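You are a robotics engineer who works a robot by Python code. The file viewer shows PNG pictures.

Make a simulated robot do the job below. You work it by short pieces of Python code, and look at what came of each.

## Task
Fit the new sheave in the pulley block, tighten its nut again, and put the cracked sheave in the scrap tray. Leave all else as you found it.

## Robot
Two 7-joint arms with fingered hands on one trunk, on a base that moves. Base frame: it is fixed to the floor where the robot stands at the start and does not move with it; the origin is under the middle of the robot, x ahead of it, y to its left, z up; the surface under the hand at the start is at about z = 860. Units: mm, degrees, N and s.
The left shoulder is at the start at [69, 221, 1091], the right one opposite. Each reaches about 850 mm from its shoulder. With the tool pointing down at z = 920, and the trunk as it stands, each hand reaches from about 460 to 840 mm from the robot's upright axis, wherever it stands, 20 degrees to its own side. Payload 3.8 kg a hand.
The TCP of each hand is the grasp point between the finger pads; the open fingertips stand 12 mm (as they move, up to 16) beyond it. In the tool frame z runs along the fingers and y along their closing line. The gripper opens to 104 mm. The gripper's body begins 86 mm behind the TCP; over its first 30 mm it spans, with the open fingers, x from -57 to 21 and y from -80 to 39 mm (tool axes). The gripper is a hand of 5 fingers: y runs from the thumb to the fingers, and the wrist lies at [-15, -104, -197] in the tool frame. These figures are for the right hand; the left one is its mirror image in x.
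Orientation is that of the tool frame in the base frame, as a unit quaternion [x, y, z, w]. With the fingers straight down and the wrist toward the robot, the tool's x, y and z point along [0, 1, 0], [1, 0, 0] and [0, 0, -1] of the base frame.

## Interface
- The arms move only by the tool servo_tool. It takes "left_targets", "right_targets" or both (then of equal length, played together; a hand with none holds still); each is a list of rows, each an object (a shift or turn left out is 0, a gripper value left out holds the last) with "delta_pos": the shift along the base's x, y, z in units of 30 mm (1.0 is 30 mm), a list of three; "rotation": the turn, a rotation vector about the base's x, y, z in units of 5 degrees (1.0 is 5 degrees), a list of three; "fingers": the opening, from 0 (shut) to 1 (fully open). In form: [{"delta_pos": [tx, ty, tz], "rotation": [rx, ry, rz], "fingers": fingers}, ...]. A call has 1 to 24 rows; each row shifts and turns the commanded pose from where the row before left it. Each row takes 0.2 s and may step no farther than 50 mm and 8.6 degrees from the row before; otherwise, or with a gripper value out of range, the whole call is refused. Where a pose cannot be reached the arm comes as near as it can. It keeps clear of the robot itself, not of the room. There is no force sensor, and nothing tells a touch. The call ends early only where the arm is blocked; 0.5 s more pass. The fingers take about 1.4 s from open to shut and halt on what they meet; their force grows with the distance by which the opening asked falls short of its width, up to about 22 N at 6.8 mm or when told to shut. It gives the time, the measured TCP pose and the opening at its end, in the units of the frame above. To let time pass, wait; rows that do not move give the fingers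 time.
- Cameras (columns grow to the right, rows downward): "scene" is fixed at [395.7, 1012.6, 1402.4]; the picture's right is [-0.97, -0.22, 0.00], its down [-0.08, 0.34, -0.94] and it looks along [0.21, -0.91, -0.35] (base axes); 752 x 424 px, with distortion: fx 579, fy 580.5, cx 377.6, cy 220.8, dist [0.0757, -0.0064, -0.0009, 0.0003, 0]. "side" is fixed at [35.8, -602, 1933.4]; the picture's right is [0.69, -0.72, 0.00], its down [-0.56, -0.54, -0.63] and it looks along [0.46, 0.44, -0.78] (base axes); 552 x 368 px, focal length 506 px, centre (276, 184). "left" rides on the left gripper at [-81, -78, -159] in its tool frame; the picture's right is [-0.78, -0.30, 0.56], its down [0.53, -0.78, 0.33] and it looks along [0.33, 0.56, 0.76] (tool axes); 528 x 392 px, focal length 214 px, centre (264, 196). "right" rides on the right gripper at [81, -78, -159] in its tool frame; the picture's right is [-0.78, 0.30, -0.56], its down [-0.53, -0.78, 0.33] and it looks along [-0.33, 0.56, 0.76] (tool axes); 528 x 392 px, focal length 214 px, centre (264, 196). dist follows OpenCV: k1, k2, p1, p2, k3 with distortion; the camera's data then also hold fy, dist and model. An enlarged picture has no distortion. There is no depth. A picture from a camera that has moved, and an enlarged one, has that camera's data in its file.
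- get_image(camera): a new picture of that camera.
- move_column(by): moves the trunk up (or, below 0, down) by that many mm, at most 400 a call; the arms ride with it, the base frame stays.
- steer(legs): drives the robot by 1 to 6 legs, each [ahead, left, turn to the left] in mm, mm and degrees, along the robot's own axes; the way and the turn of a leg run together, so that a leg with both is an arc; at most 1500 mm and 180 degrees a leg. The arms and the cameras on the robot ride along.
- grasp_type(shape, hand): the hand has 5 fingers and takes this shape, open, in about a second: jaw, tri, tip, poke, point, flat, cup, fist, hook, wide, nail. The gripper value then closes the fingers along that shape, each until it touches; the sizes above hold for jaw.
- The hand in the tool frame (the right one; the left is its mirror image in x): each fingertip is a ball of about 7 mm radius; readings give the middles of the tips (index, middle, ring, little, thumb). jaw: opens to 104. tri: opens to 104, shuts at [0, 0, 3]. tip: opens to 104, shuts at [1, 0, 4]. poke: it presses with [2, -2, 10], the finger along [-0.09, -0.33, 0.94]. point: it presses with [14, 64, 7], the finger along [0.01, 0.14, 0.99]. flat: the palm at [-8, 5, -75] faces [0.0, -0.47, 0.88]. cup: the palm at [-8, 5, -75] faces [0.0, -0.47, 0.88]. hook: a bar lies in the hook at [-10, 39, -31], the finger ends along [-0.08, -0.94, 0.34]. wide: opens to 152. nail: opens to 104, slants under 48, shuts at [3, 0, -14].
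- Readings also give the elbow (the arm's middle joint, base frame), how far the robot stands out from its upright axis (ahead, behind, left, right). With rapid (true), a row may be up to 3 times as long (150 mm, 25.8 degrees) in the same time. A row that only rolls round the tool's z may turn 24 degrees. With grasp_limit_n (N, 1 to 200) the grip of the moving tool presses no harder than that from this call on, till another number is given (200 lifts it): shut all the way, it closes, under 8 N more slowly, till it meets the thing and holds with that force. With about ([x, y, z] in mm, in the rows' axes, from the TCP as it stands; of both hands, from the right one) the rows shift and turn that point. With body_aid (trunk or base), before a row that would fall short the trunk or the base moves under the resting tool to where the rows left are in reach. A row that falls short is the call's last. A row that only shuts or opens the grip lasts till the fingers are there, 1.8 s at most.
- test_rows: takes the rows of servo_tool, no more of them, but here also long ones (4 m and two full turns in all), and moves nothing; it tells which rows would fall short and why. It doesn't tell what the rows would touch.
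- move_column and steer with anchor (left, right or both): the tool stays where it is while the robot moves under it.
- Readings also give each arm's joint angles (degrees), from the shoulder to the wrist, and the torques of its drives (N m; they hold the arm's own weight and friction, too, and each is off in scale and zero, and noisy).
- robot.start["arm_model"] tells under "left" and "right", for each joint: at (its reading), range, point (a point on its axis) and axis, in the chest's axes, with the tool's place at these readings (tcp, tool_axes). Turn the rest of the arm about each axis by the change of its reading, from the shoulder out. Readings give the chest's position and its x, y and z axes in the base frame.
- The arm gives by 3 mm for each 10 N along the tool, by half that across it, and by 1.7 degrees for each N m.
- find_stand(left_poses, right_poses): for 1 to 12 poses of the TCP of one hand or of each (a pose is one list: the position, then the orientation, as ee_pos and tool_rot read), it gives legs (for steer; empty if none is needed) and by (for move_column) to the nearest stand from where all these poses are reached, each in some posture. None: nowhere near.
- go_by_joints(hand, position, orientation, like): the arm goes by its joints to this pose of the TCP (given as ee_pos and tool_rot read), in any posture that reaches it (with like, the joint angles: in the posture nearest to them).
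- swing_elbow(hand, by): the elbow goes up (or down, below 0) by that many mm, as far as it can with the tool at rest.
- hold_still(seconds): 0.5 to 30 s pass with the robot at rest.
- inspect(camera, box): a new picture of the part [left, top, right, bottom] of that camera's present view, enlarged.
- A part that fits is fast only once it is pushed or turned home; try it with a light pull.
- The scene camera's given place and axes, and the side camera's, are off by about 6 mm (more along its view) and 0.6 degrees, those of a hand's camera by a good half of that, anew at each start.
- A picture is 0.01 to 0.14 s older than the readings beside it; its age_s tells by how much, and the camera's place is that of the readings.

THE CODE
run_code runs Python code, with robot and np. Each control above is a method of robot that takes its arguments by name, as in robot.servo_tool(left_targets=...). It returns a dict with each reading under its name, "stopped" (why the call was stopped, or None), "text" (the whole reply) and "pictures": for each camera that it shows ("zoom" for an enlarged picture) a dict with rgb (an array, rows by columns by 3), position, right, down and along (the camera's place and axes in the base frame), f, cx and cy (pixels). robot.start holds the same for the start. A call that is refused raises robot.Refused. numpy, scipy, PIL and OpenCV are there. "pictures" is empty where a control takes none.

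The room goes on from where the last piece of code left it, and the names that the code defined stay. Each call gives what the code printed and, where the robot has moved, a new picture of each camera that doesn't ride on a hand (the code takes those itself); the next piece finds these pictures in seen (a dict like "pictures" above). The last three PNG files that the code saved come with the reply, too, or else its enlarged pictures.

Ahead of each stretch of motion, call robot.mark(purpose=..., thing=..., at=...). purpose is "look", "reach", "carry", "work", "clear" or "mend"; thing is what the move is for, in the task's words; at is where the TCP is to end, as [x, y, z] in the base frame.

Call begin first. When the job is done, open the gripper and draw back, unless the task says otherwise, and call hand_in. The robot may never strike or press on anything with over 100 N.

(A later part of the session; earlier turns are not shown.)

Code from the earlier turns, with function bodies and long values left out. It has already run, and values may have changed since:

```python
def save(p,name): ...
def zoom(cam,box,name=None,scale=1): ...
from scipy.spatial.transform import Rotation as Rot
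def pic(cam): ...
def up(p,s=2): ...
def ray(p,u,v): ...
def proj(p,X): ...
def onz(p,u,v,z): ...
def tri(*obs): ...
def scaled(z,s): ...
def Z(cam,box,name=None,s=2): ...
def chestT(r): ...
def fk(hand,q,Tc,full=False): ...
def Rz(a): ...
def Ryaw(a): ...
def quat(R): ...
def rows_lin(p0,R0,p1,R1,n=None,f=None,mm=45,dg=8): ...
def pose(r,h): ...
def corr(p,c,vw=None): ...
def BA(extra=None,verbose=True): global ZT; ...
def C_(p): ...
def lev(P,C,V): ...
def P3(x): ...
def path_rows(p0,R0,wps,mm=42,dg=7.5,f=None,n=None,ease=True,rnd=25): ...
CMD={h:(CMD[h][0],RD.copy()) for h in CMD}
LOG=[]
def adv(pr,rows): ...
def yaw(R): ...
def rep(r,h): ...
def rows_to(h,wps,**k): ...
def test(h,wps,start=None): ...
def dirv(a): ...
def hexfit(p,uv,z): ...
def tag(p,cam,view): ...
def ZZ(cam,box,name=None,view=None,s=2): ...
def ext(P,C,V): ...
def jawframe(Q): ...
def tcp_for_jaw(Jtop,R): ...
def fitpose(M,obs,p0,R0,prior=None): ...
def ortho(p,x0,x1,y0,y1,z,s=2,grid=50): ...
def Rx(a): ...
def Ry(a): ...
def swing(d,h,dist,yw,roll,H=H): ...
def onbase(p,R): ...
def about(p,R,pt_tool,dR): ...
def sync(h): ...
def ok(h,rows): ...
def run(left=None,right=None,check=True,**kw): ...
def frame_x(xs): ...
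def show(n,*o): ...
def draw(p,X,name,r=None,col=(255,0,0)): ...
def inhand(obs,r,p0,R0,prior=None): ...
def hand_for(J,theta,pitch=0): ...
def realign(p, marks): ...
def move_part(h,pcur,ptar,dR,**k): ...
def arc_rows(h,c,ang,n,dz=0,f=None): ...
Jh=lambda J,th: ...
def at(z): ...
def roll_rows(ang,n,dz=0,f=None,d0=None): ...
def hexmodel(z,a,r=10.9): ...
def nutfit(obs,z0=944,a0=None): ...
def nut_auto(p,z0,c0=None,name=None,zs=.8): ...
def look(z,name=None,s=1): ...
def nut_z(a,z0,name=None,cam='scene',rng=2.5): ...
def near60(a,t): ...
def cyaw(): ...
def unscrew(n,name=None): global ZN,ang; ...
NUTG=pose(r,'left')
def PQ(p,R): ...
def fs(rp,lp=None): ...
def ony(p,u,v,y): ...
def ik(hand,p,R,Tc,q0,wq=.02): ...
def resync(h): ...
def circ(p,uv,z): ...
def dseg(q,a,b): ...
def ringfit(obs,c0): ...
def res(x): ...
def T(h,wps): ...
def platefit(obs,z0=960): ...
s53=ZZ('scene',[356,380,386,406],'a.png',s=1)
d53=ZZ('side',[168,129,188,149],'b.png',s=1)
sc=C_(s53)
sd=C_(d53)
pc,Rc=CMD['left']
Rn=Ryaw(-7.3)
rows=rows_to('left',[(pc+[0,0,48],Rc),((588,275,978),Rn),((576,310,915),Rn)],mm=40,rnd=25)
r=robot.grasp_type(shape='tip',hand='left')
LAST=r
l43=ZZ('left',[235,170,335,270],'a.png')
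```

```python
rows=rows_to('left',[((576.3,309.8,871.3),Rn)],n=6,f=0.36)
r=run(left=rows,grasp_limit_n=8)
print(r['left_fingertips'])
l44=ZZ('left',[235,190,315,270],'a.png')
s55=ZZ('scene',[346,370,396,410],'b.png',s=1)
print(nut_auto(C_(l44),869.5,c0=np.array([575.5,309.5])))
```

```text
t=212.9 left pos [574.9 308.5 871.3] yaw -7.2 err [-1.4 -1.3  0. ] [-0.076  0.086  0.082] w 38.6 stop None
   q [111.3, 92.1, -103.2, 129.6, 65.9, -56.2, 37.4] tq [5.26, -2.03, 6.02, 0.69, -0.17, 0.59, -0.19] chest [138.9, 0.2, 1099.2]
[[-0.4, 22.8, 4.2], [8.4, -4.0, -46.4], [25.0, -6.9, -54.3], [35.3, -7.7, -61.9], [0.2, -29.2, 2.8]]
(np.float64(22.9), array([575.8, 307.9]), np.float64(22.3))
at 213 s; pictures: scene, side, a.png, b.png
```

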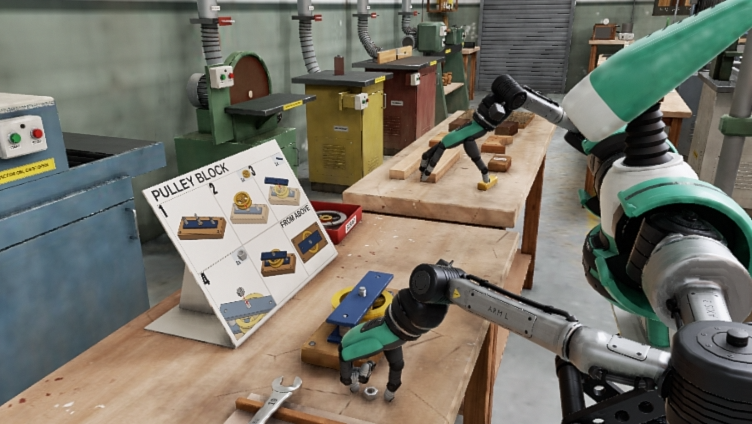

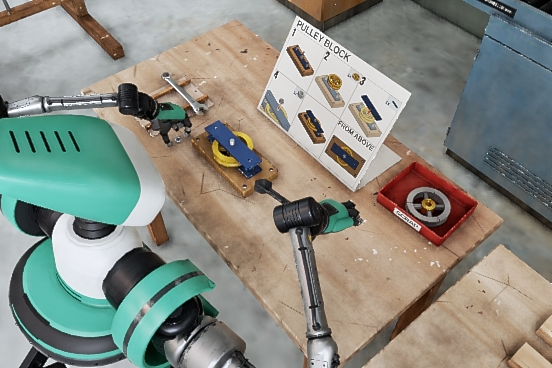

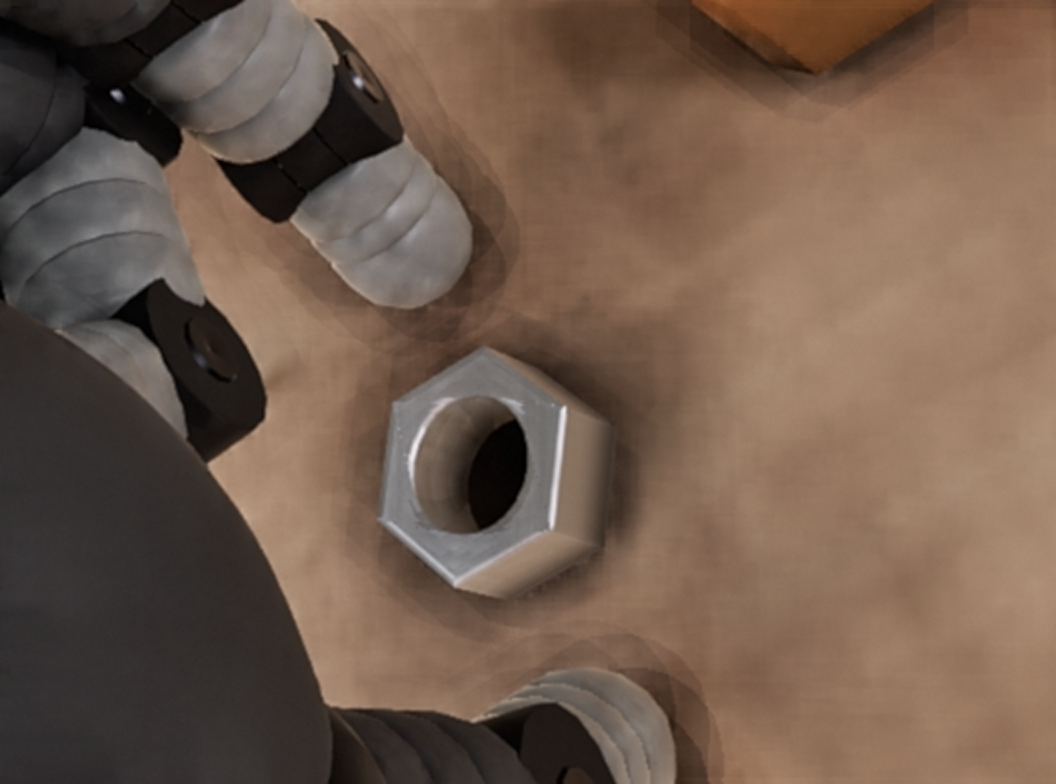

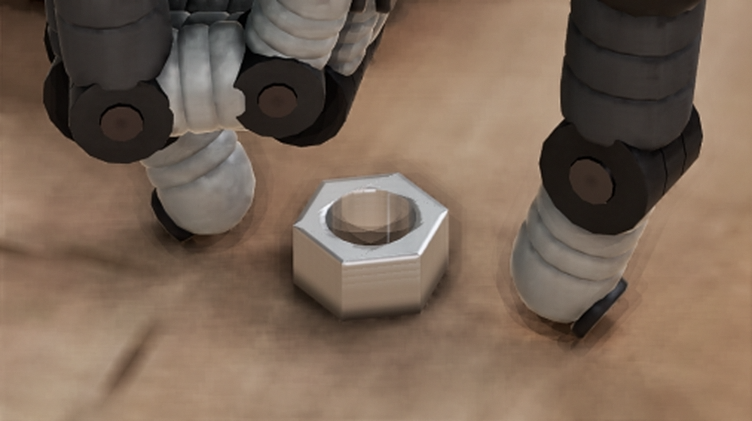

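```python
r=run(left=[{'fingers':0}],grasp_limit_n=8)
print(r['left_fingertips'])
robot.mark(purpose='carry',thing='nut',at=[633.3,135.8,952])
r=run(left=[{'delta_pos':[0,0,8/30]},{'delta_pos':[0,0,8/30]}])
print(r['left_fingertips'])
l45=ZZ('left',[235,190,315,270],'a.png')
s56=ZZ('scene',[346,360,396,400],'b.png',s=1)
```

```text
t=213.7 left pos [576.1 308.8 870.9] yaw -7.1 err [-0.2 -1.  -0.4] [0.01  0.162 0.168] w 23.9 stop None
   q [111.3, 92.1, -103.3, 129.6, 65.9, -56.2, 37.4] tq [6.75, -2.92, 7.0, 0.52, 0.16, 0.79, -0.22] chest [139.3, 0.5, 1099.2]
[[-1.0, 12.0, 3.4], [7.4, -4.2, -54.3], [24.6, -7.1, -61.8], [36.2, -7.2, -67.6], [-1.8, -17.5, 2.3]]
t=214.5 left pos [575.9 310.2 886.8] yaw -7.1 err [-0.4  0.4 -0.5] [0.01  0.162 0.168] w 15.7 stop None
   q [112.4, 92.3, -101.3, 129.9, 68.3, -58.5, 36.4] tq [6.85, -3.21, 7.72, 0.31, 0.03, 0.87, -0.24] chest [139.3, 0.5, 1099.2]
[[-0.5, 11.4, 4.4], [8.5, -2.6, -59.9], [25.1, -3.8, -66.4], [37.5, -4.9, -69.7], [0.0, -17.0, 2.7]]
at 215 s; pictures: scene, side, a.png, b.png
```

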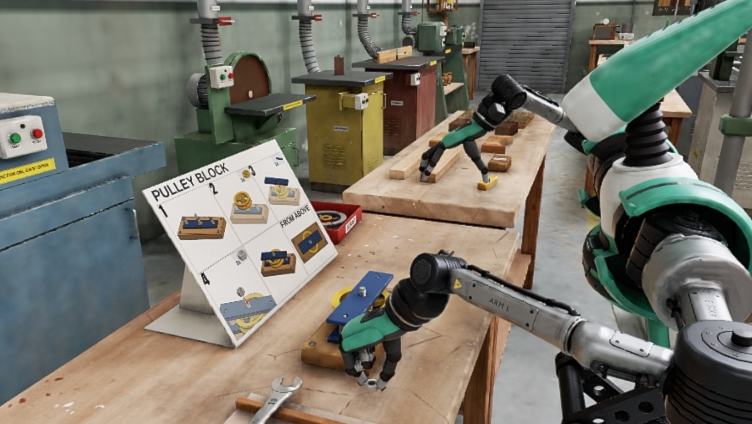

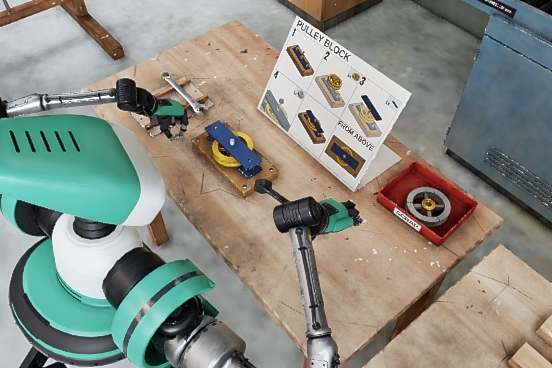

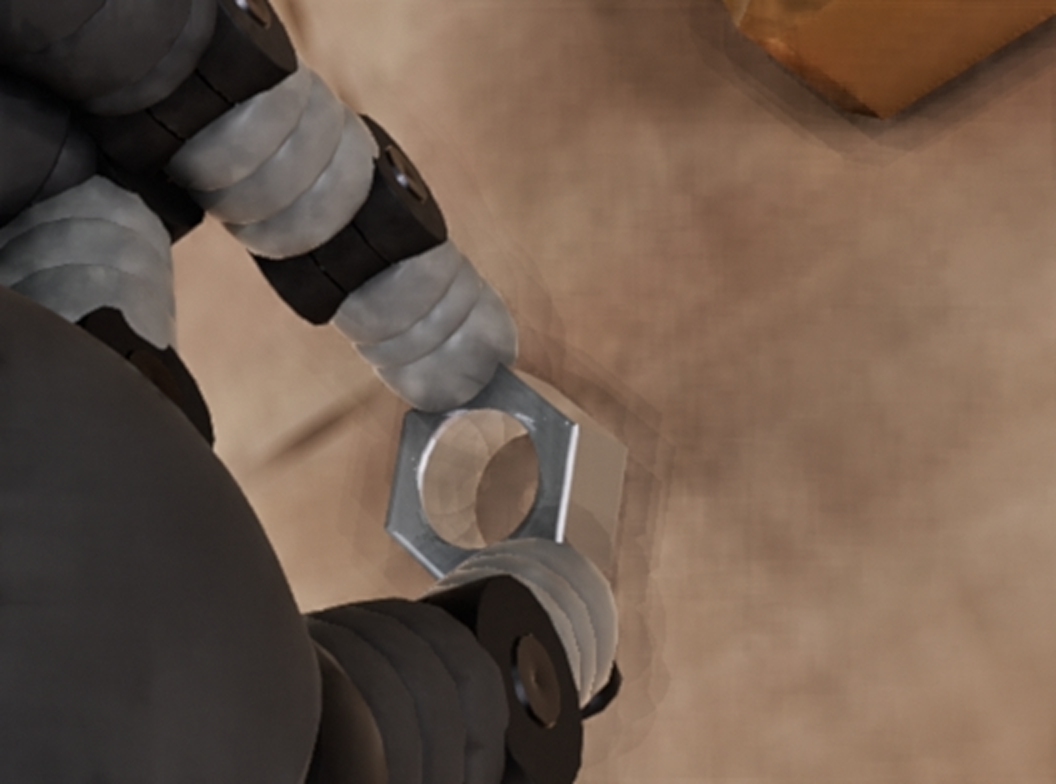

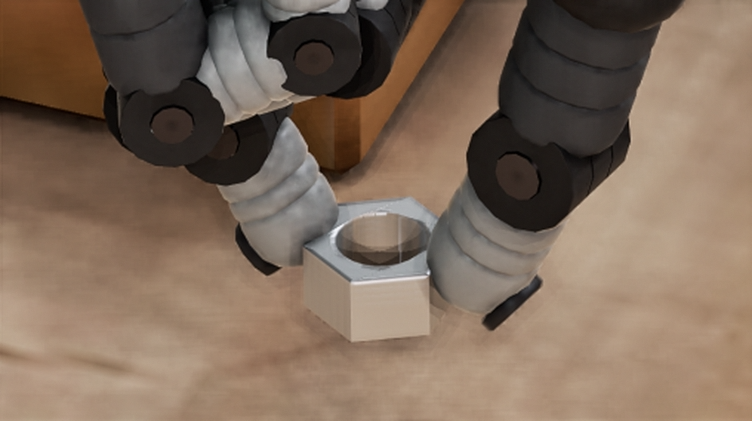

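```python
lf=C_(l45);sc=C_(s56)
Xn,e=tri((lf,480,478),(sc,382,237));print(Xn,e)
pm,Rm=pose(LAST,'left');print('in tool',(Xn-pm)@Rm)
print(hexfit(sc,[(303,247),(410,197),(430,274),(350,281)],Xn[2])[3], hexfit(lf,[(404,410),(502,362),(577,424),(385,526)],Xn[2])[3])
def tst(rows,h='left'):
    t=robot.test_rows(**{h+'_targets':rows})['text'];return t.split('\n')[0][:260]
def wl(wps,h='left'):
    rows=[];p,R=CMD[h]
    for w in wps:
        rows+=rows_lin(p,R,w[0],w[1],n=1);p,R=P3(w[0]),w[1]
    return rows
pre=[((576,310,975),Ryaw(-7)),(at(970),Ryaw(60))]
for y in(103,110,115,120,125,130,140):print(y,tst(wl(pre+[(at(955),Ryaw(y))])))
for y in(-85,-100,-110,-120,-130,-140):print(y,tst(wl(pre+[(at(950),Ryaw(103)),(at(950),Ryaw(0)),(at(946),Ryaw(y))])))
```

```text
[573.927 309.649 883.873] [0.2, 0.2]
in tool [-0.791 -1.881  2.932]
[ 9.909 20.867 38.018 19.665] [39.255 57.199 57.267 42.799]
103 every row is in reach
110 every row is in reach
115 every row is in reach
120 every row is in reach
125 every row is in reach
130 every row is in reach
140 every row is in reach
-85 every row is in reach
-100 every row is in reach
-110 every row is in reach
-120 every row is in reach
-130 every row is in reach
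-140 every row is in reach
at 215 s; pictures: scene, side
```

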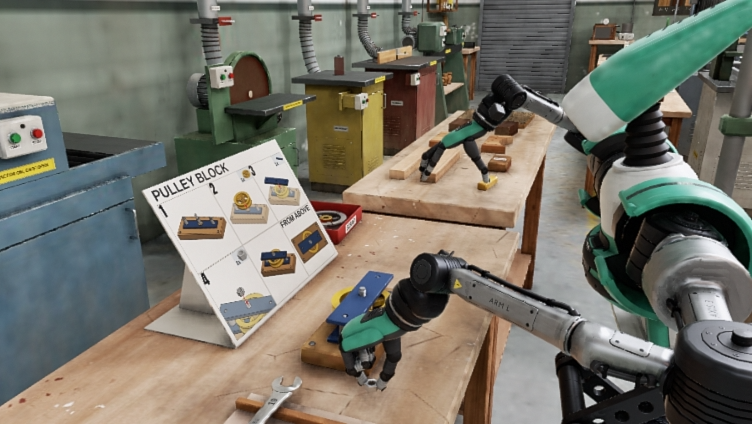

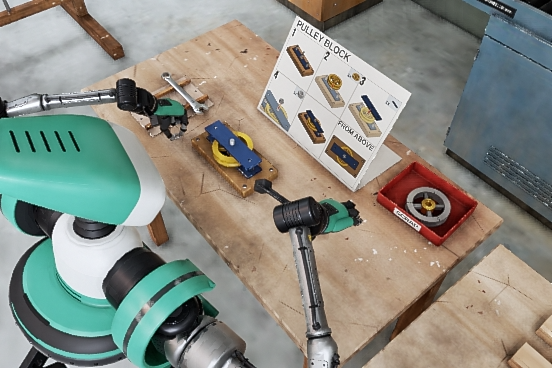

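```python
NT=(Xn-pm)@Rm
R1=Ryaw(120)
tg=at(958.8)-R1@NT
print(tg)
rows=rows_to('left',[((578,300,960),Ryaw(15)),((tg[0],tg[1]+6,976),Ryaw(108)),(tg,R1)],mm=42,dg=8.0,rnd=40)
print(len(rows))
r=run(left=rows)
print(r['left_fingertips'],r['left_elbow'])
l46=ZZ('left',[235,190,315,270],'a.png')
s57=ZZ('scene',[342,266,386,306],'b.png',s=1)
d57=ZZ('side',[216,128,248,158],'c.png',s=1)
```

```text
[631.675 137.033 961.732]
18
t=218.6 left pos [631.3 137.4 961.8] yaw 120.0 err [-0.375  0.367  0.068] [ 0.251 -0.051  0.018] w 15.8 stop None
   q [132.9, 12.0, -126.1, 74.6, 120.1, -110.6, 166.8] tq [16.23, 0.41, 4.89, -3.42, 0.09, -0.38, -0.24] chest [140.9, -0.3, 1100.9]
[[-0.5, 11.4, 4.4], [8.5, -2.6, -59.9], [25.1, -3.8, -66.4], [37.5, -4.9, -69.7], [-1.1, -17.7, 1.8]] [432.8, 256.4, 1231.7]
at 219 s; pictures: scene, side, a.png, b.png, c.png
```

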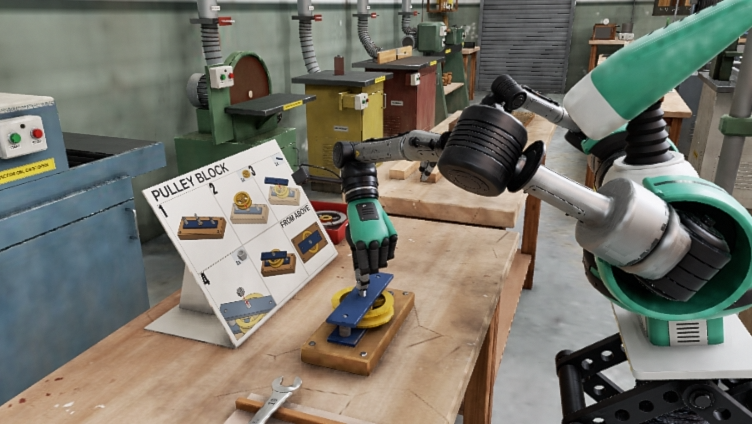

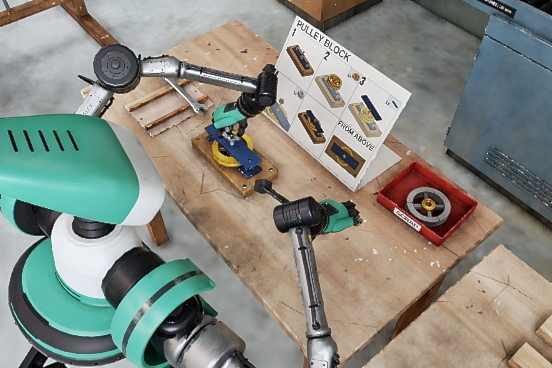

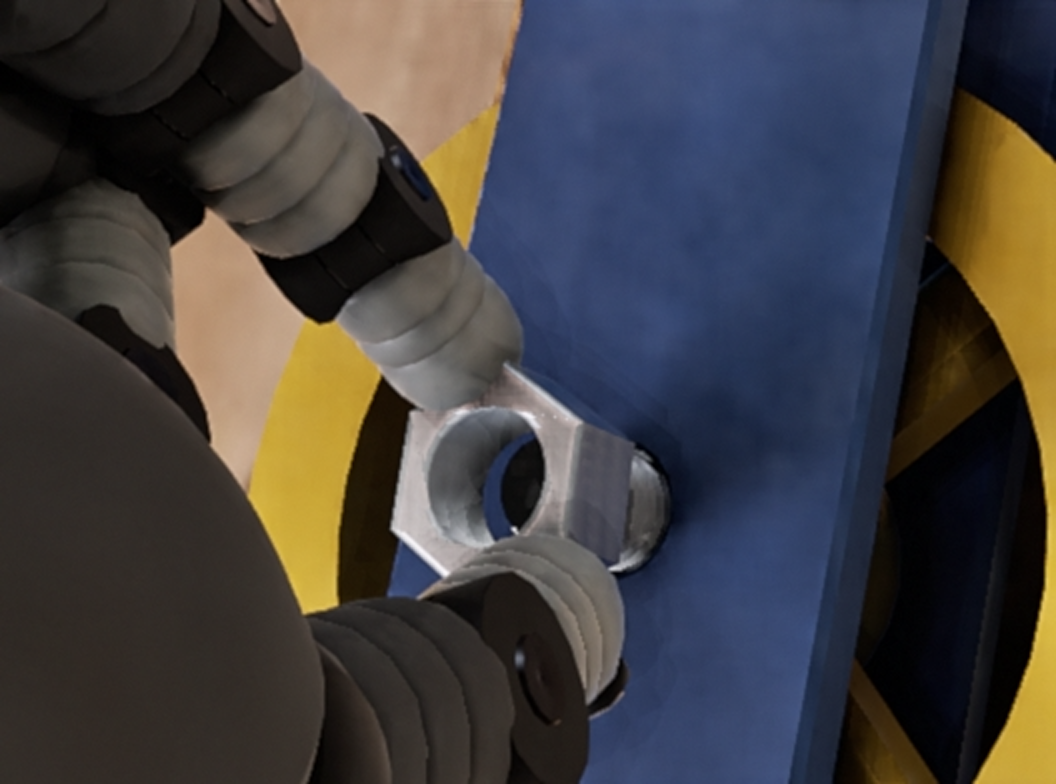

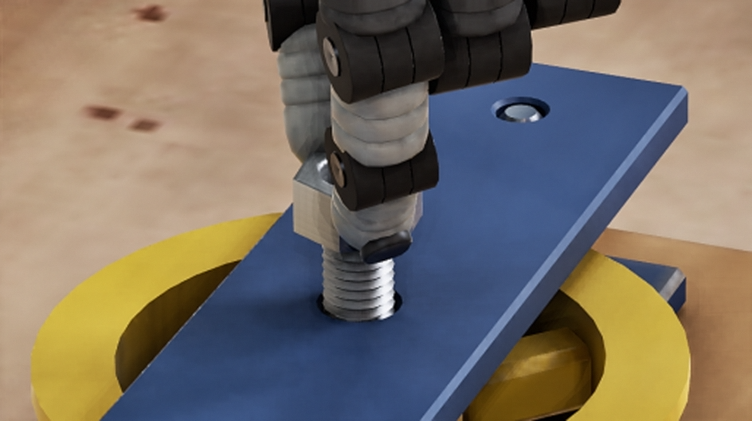

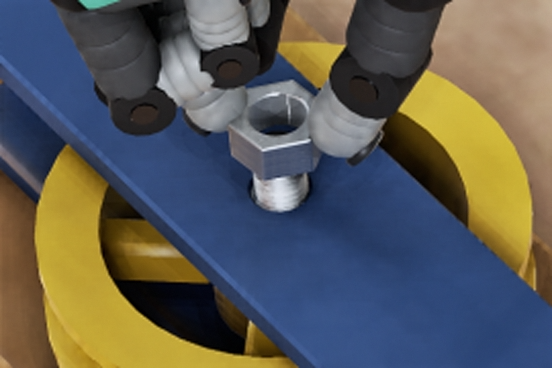

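```python
lf=C_(l46);sd=C_(d57);sc=C_(s57)
Xn,e=tri((lf,486,476),(sd,276,114));print(Xn,e)
print('side',proj(sd,[at(958.8),at(932.7)]),'left',proj(lf,[at(958.8),at(946.7),at(932.7)]),'scene',proj(sc,[at(958.8),at(932.7)]))
print(onz(sd,276,114,958.8),onz(lf,486,476,958.8))
```

```text
[633.279 135.054 957.064] [0.2, 0.2]
side [[273.877 107.037]
 [282.132 189.869]] left [[476.09  462.478]
 [544.772 486.238]
 [616.732 511.132]] scene [[356.732 163.256]
 [358.435 305.141]]
[632.189 133.942 958.8  ] [634.546 134.624 958.8  ]
at 219 s; pictures: none, as the robot has not moved
```

```python
pc,Rc=CMD['left']
r=run(left=rows_to('left',[(pc+[0,0.4,-8.0],Rc)],n=4))
print(r['left_fingertips'])
l47=ZZ('left',[235,190,315,270],'a.png')
s58=ZZ('scene',[342,266,386,306],'b.png',s=1)
d58=ZZ('side',[216,128,248,158],'c.png',s=1)
print('side',proj(C_(d58),[at(950.3)]),'left',proj(C_(l47),[at(950.3)]))
```

```text
t=219.7 left pos [630.9 138.5 955.7] yaw 119.8 err [-0.775  1.067  1.968] [ 0.17  -0.192 -0.204] w 14.6 stop None
   q [132.4, 12.2, -126.1, 75.0, 119.6, -110.0, 167.0] tq [13.48, -0.18, 4.05, -2.68, 0.36, 0.01, -0.23] chest [137.9, 0.3, 1099.5]
[[-0.8, 10.5, 3.6], [8.5, -2.6, -59.9], [25.1, -3.8, -66.4], [37.5, -4.9, -69.7], [-1.4, -16.8, 2.9]]
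side [[276.592 134.287]] left [[490.326 478.816]]
at 220 s; pictures: scene, side, a.png, b.png, c.png
```

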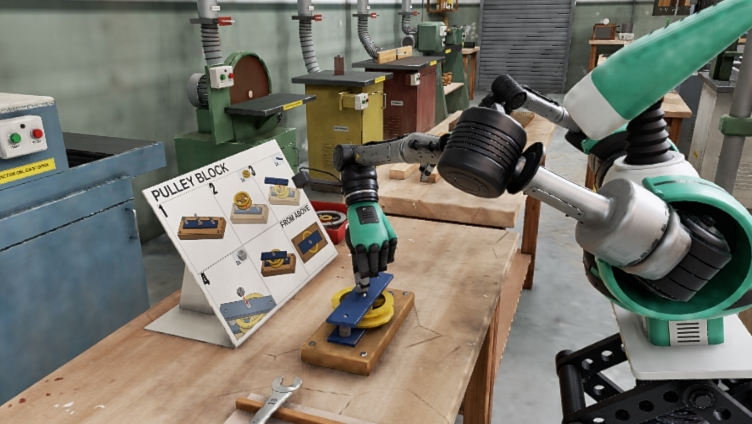

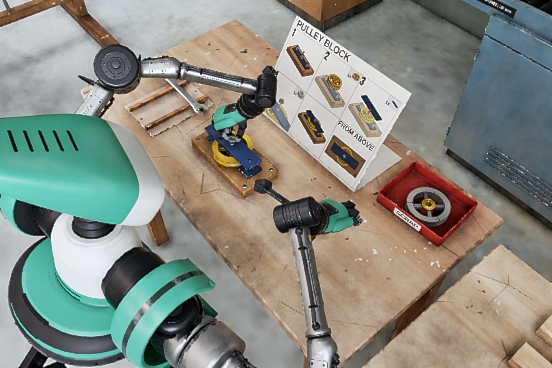

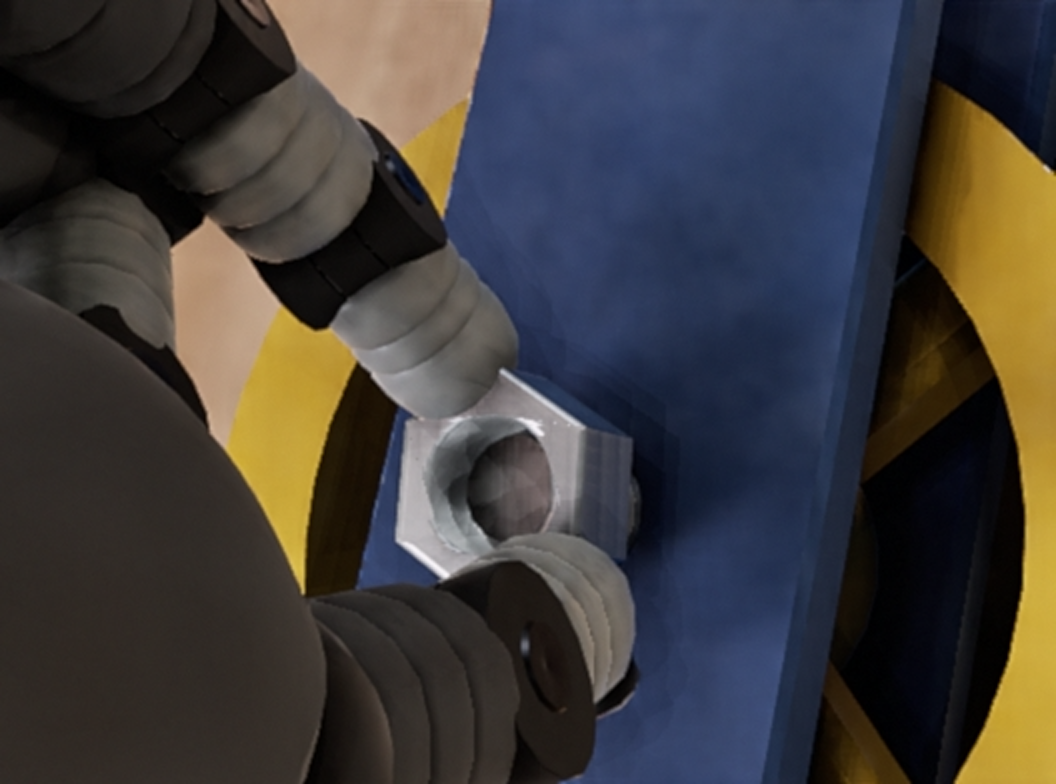

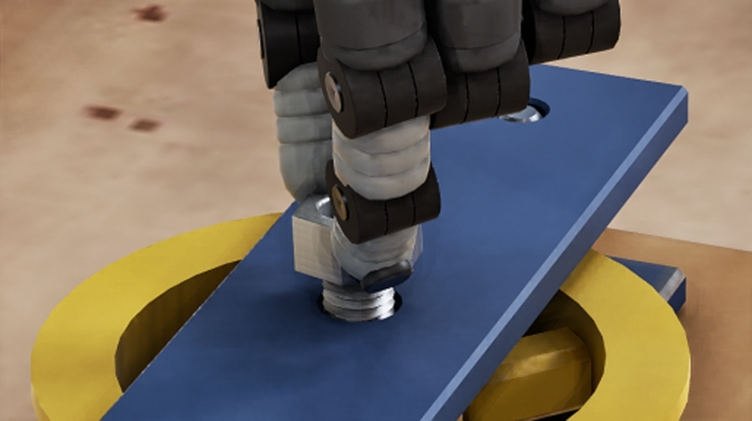

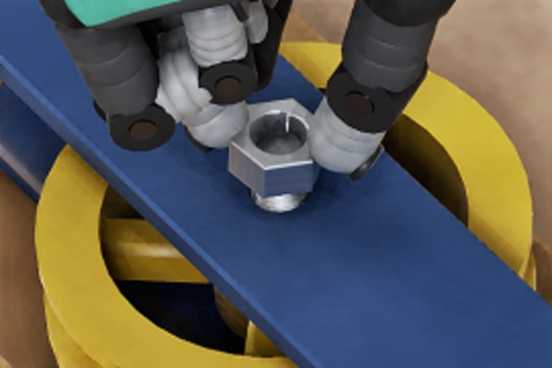

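```python
def turn_rows(c,ang,n,dz=0):
    w=np.ones(n);w[0]=w[-1]=.6;w=w/w.sum();p=CMD['left'][0].copy();rows=[]
    for x in w:
        a=ang*x;c3=P3([c[0],c[1],p[2]]);p2=c3+Rz(a)@(p-c3)+[0,0,dz*x]
        rows.append({'delta_pos':[float(v) for v in (p2-p)/30],'rotation':[0,0,float(a/5)]});p=p2
    return rows
robot.mark(purpose='work',thing='nut',at=[633.3,135.8,946.0])
rows=turn_rows([633.2,135.9],-240,14,-1.2)
try:
    r=run(left=rows,grasp_limit_n=12)
    print(r['left_fingertips'],r['left_elbow'])
    l48=ZZ('left',[235,190,315,270],'a.png')
    s59=ZZ('scene',[342,266,386,306],'b.png',s=1)
    d59=ZZ('side',[216,128,248,158],'c.png',s=1)
except robot.Refused as e: print('refused',e)
```

```text
t=223.0 left pos [631.4 134.1 955.2] yaw -120.0 err [-1.235  0.288  2.668] [ 0.184 -0.642 -0.018] w 16.0 stop None
   q [114.0, 40.1, -99.6, 77.1, 136.0, -86.4, -84.9] tq [13.41, -1.37, 6.07, -0.71, 0.55, 0.38, -0.29] chest [137.1, 0.7, 1104.0]
[[-1.3, 10.6, 3.5], [8.5, -2.6, -59.9], [25.1, -3.8, -66.4], [37.5, -4.9, -69.7], [-0.9, -16.4, 2.2]] [415.2, 387.2, 1146.2]
at 223 s; pictures: scene, side, a.png, b.png, c.png
```

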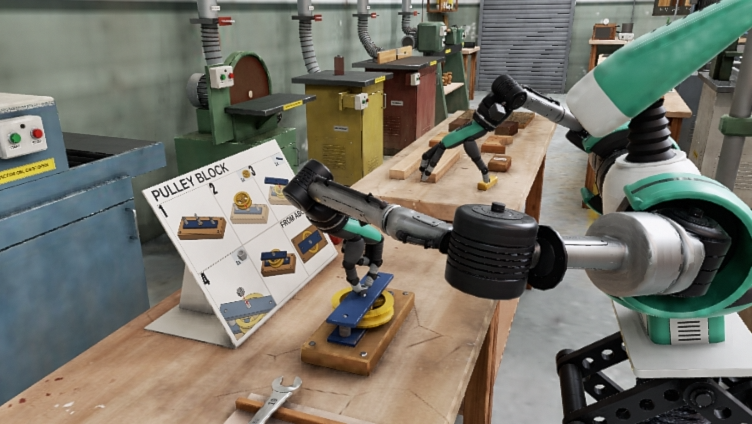

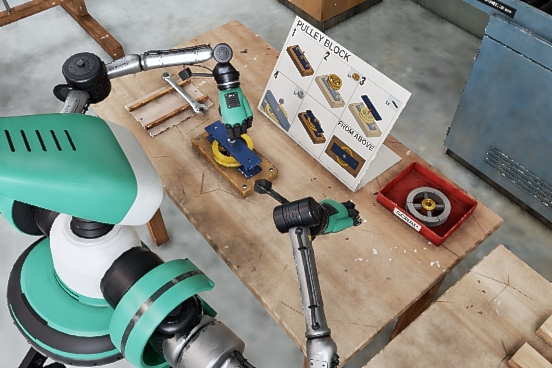

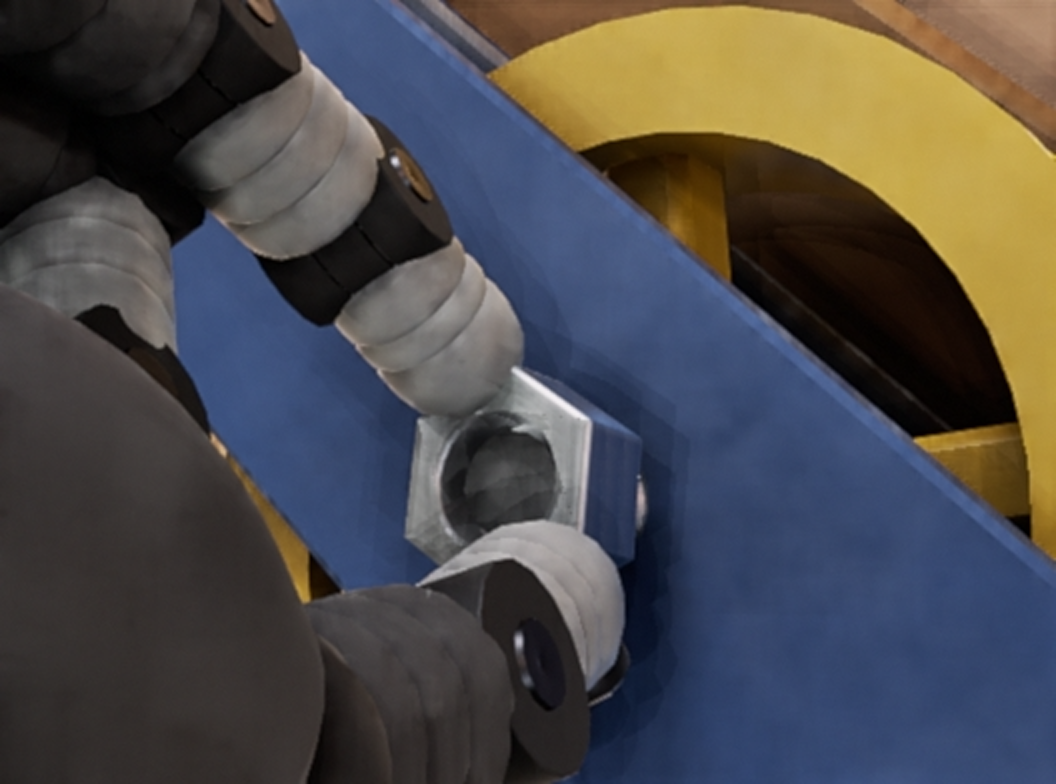

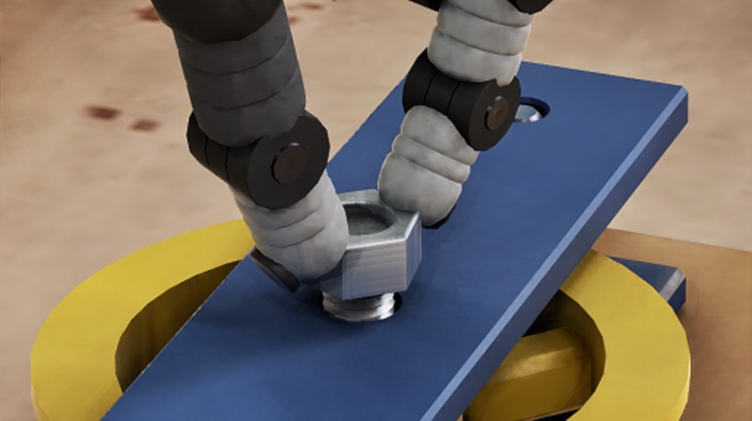

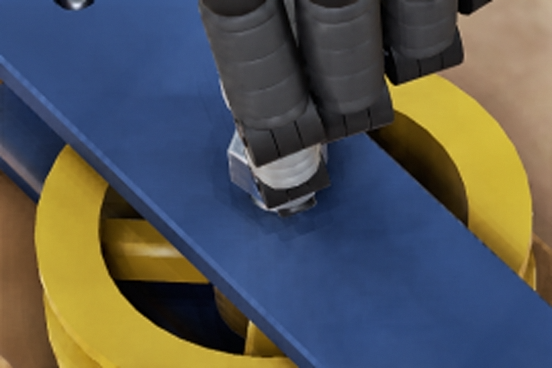

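```python
r=run(left=[{'fingers':.40}])
a1,c1,s1=look(949.2);z1=nut_z(a1,949.3,'c.png');print(a1,c1,s1,z1)
pc,Rc=CMD['left']
yt=near60(a1+30,120)
d=np.array([633.3,135.9,z1+2.4])-pc
rows=roll_rows(yt-cyaw(),13)
for x in rows:x['delta_pos']=[float(v) for v in d/30/len(rows)]
r=run(left=rows)
print(r['left_fingertips'],r['left_elbow'])
ang,c,s=look(z1,'a.png');ZN=nut_z(ang,z1,'b.png');print(ang,c,s,ZN,cyaw())
```

```text
t=224.7 left pos [632.5 133.4 951.6] yaw -120.0 err [-0.135 -0.412 -0.932] [ 0.03   0.111 -0.018] w 42.7 stop None
   q [113.5, 39.7, -99.5, 76.4, 136.3, -86.8, -85.0] tq [15.6, -2.17, 7.23, -0.92, 1.12, 0.38, -0.17] chest [138.0, 0.5, 1103.6]
29.9 [633.3 136.4] 35.6 948.9
t=227.8 left pos [634.  136.8 951.5] yaw 120.0 err [0.7 0.9 0.2] [-0.081 -0.14   0.118] w 42.7 stop None
   q [129.1, 13.4, -122.5, 74.4, 116.3, -111.7, 168.3] tq [15.76, 0.08, 5.21, -3.14, 0.1, -0.41, -0.2] chest [138.2, 0.2, 1103.3]
[[0.9, 28.2, 4.1], [9.3, -2.7, -47.1], [25.3, -7.0, -55.8], [36.2, -8.3, -62.3], [0.7, -29.3, 3.1]] [441.6, 264.5, 1213.3]
29.9 [633.5 136. ] 37.4 948.85 119.90000000000008
at 228 s; pictures: scene, side, c.png, a.png, b.png
```

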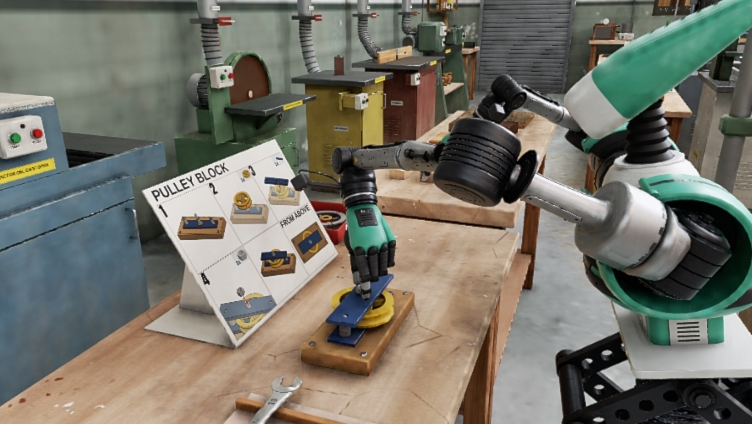

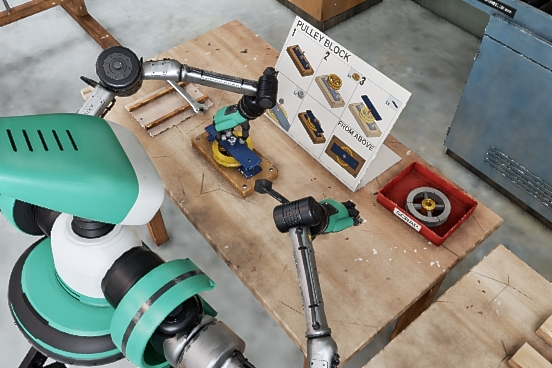

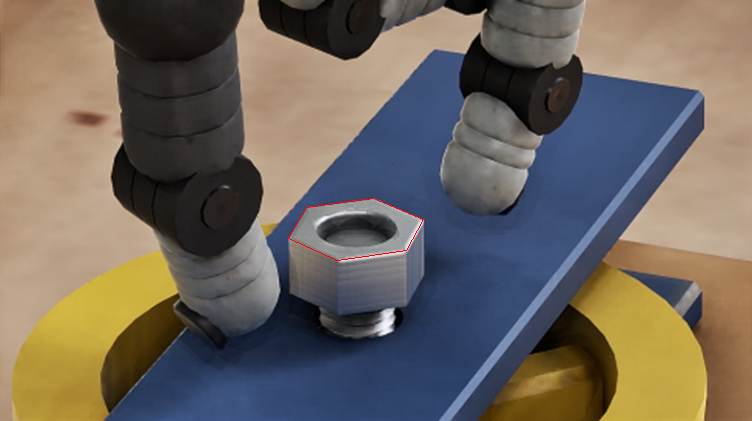

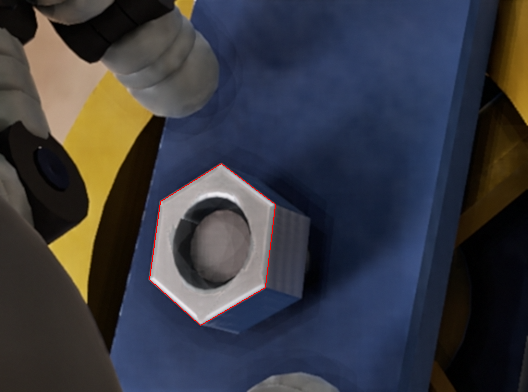

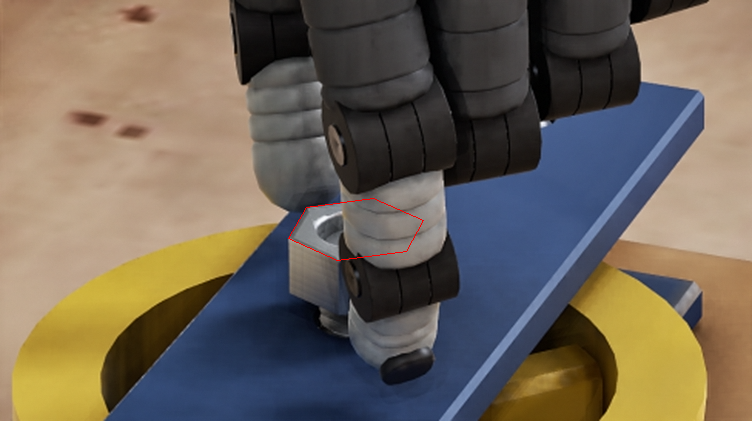

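```python
def screw(n,back=True,end=-120):
    global ang,ZN
    for i in range(n):
        run(left=[{'fingers':0}],quiet=True)
        A=end-cyaw();dz=A/360*1.75
        dz=max(dz,944.9-CMD['left'][0][2])
        r=run(left=roll_rows(A,13,dz),quiet=True);w=r['left_width'];ft=r['left_fingertips'];ye=yaw(pose(r,'left')[1])
        r=run(left=[{'fingers':.40}],quiet=True)
        zp=ZN+A/360*1.75
        a1,c1,s1=look(max(zp,943),'a.png');z=nut_z(a1,max(zp,943),'b.png')
        print(r['time_s'],'w',w,ft[0],ft[4],'yaw',round(ye,1),'ang',a1,c1,s1,'z',z,round(z-ZN,2),'tcp',r['left_ee_pos'])
        bad=abs(z-zp)>.5
        ZN=z;ang=a1
        if bad:print('did not follow');return
        if back or i<n-1:
            r=run(left=roll_rows(near60(a1+30,97)-cyaw(),13),quiet=True)
            a2=look(ZN)[0]
            if abs((a2-a1+30)%60-30)>5:print('nut moved on the way back',a2);ang=a2;return
ZN=948.9
screw(4)
print(cyaw(),CMD['left'][0])
```

```text
234.7 w 14.6 [-1.8, 14.3, 3.9] [-1.0, -15.0, 2.5] yaw -120.3 ang 31.7 [634.  137.1] 35.6 z 947.73 -1.17 tcp [634.1, 136.5, 948.8]
244.6 w 11.6 [0.2, 12.9, 4.5] [-2.1, -14.8, 2.8] yaw -120.4 ang 27.3 [633.9 133.9] 36.3 z 946.56 -1.17 tcp [633.9, 136.4, 948.5]
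254.5 w 13.5 [-2.9, 13.3, 4.5] [-1.9, -14.8, 2.9] yaw -120.4 ang 29.5 [633.4 135.3] 35.3 z 945.41 -1.15 tcp [634.6, 135.6, 946.2]
264.6 w 15.8 [-1.0, 14.4, 3.7] [-1.3, -14.2, 2.2] yaw -120.4 ang 33.4 [632.8 136.3] 34.5 z 944.25 -1.16 tcp [633.7, 137.2, 943.8]
123.40000000000003 [633.3   135.9   946.641]
at 268 s; pictures: scene, side, a.png, b.png
```

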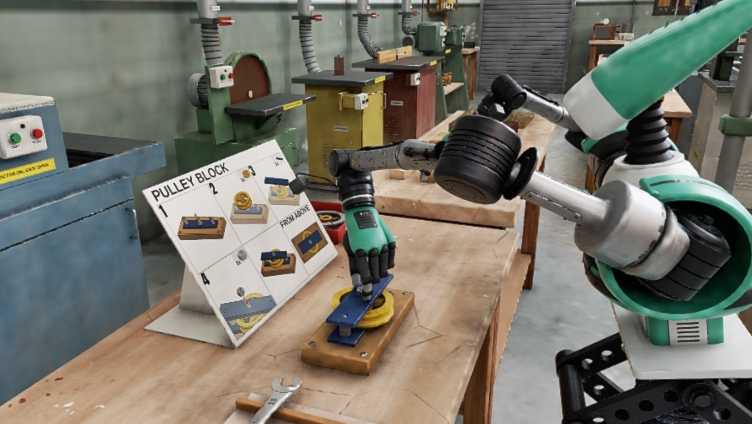

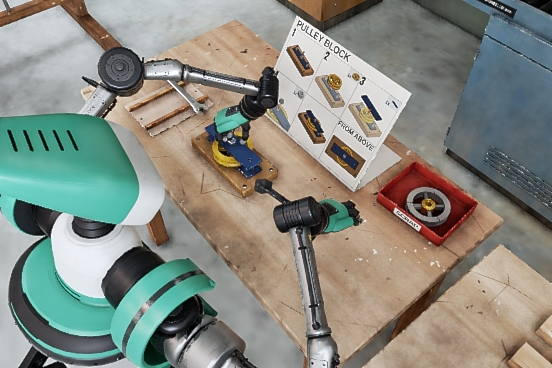

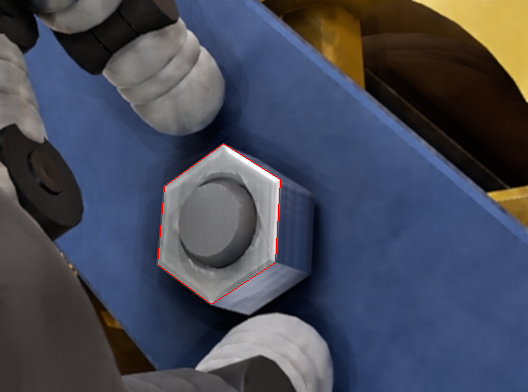

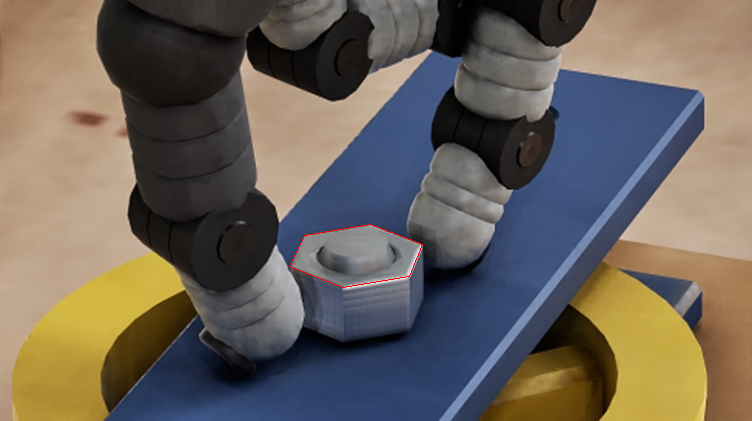

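```python
screw(1,back=False,end=-130)
print(LAST['left_ee_pos'],LAST['left_joint angles'])
```

```text
274.5 w 12.3 [0.1, 14.3, 3.8] [-1.0, -14.2, 3.0] yaw -130.1 ang 28.6 [632.6 133.4] 34.4 z 943.07 -1.18 tcp [633.6, 137.1, 947.1]
[633.6, 137.1, 947.1] [108.4, 36.6, -92.8, 71.6, 131.9, -95.3, -92.3]
at 274 s; pictures: scene, side, a.png, b.png
```

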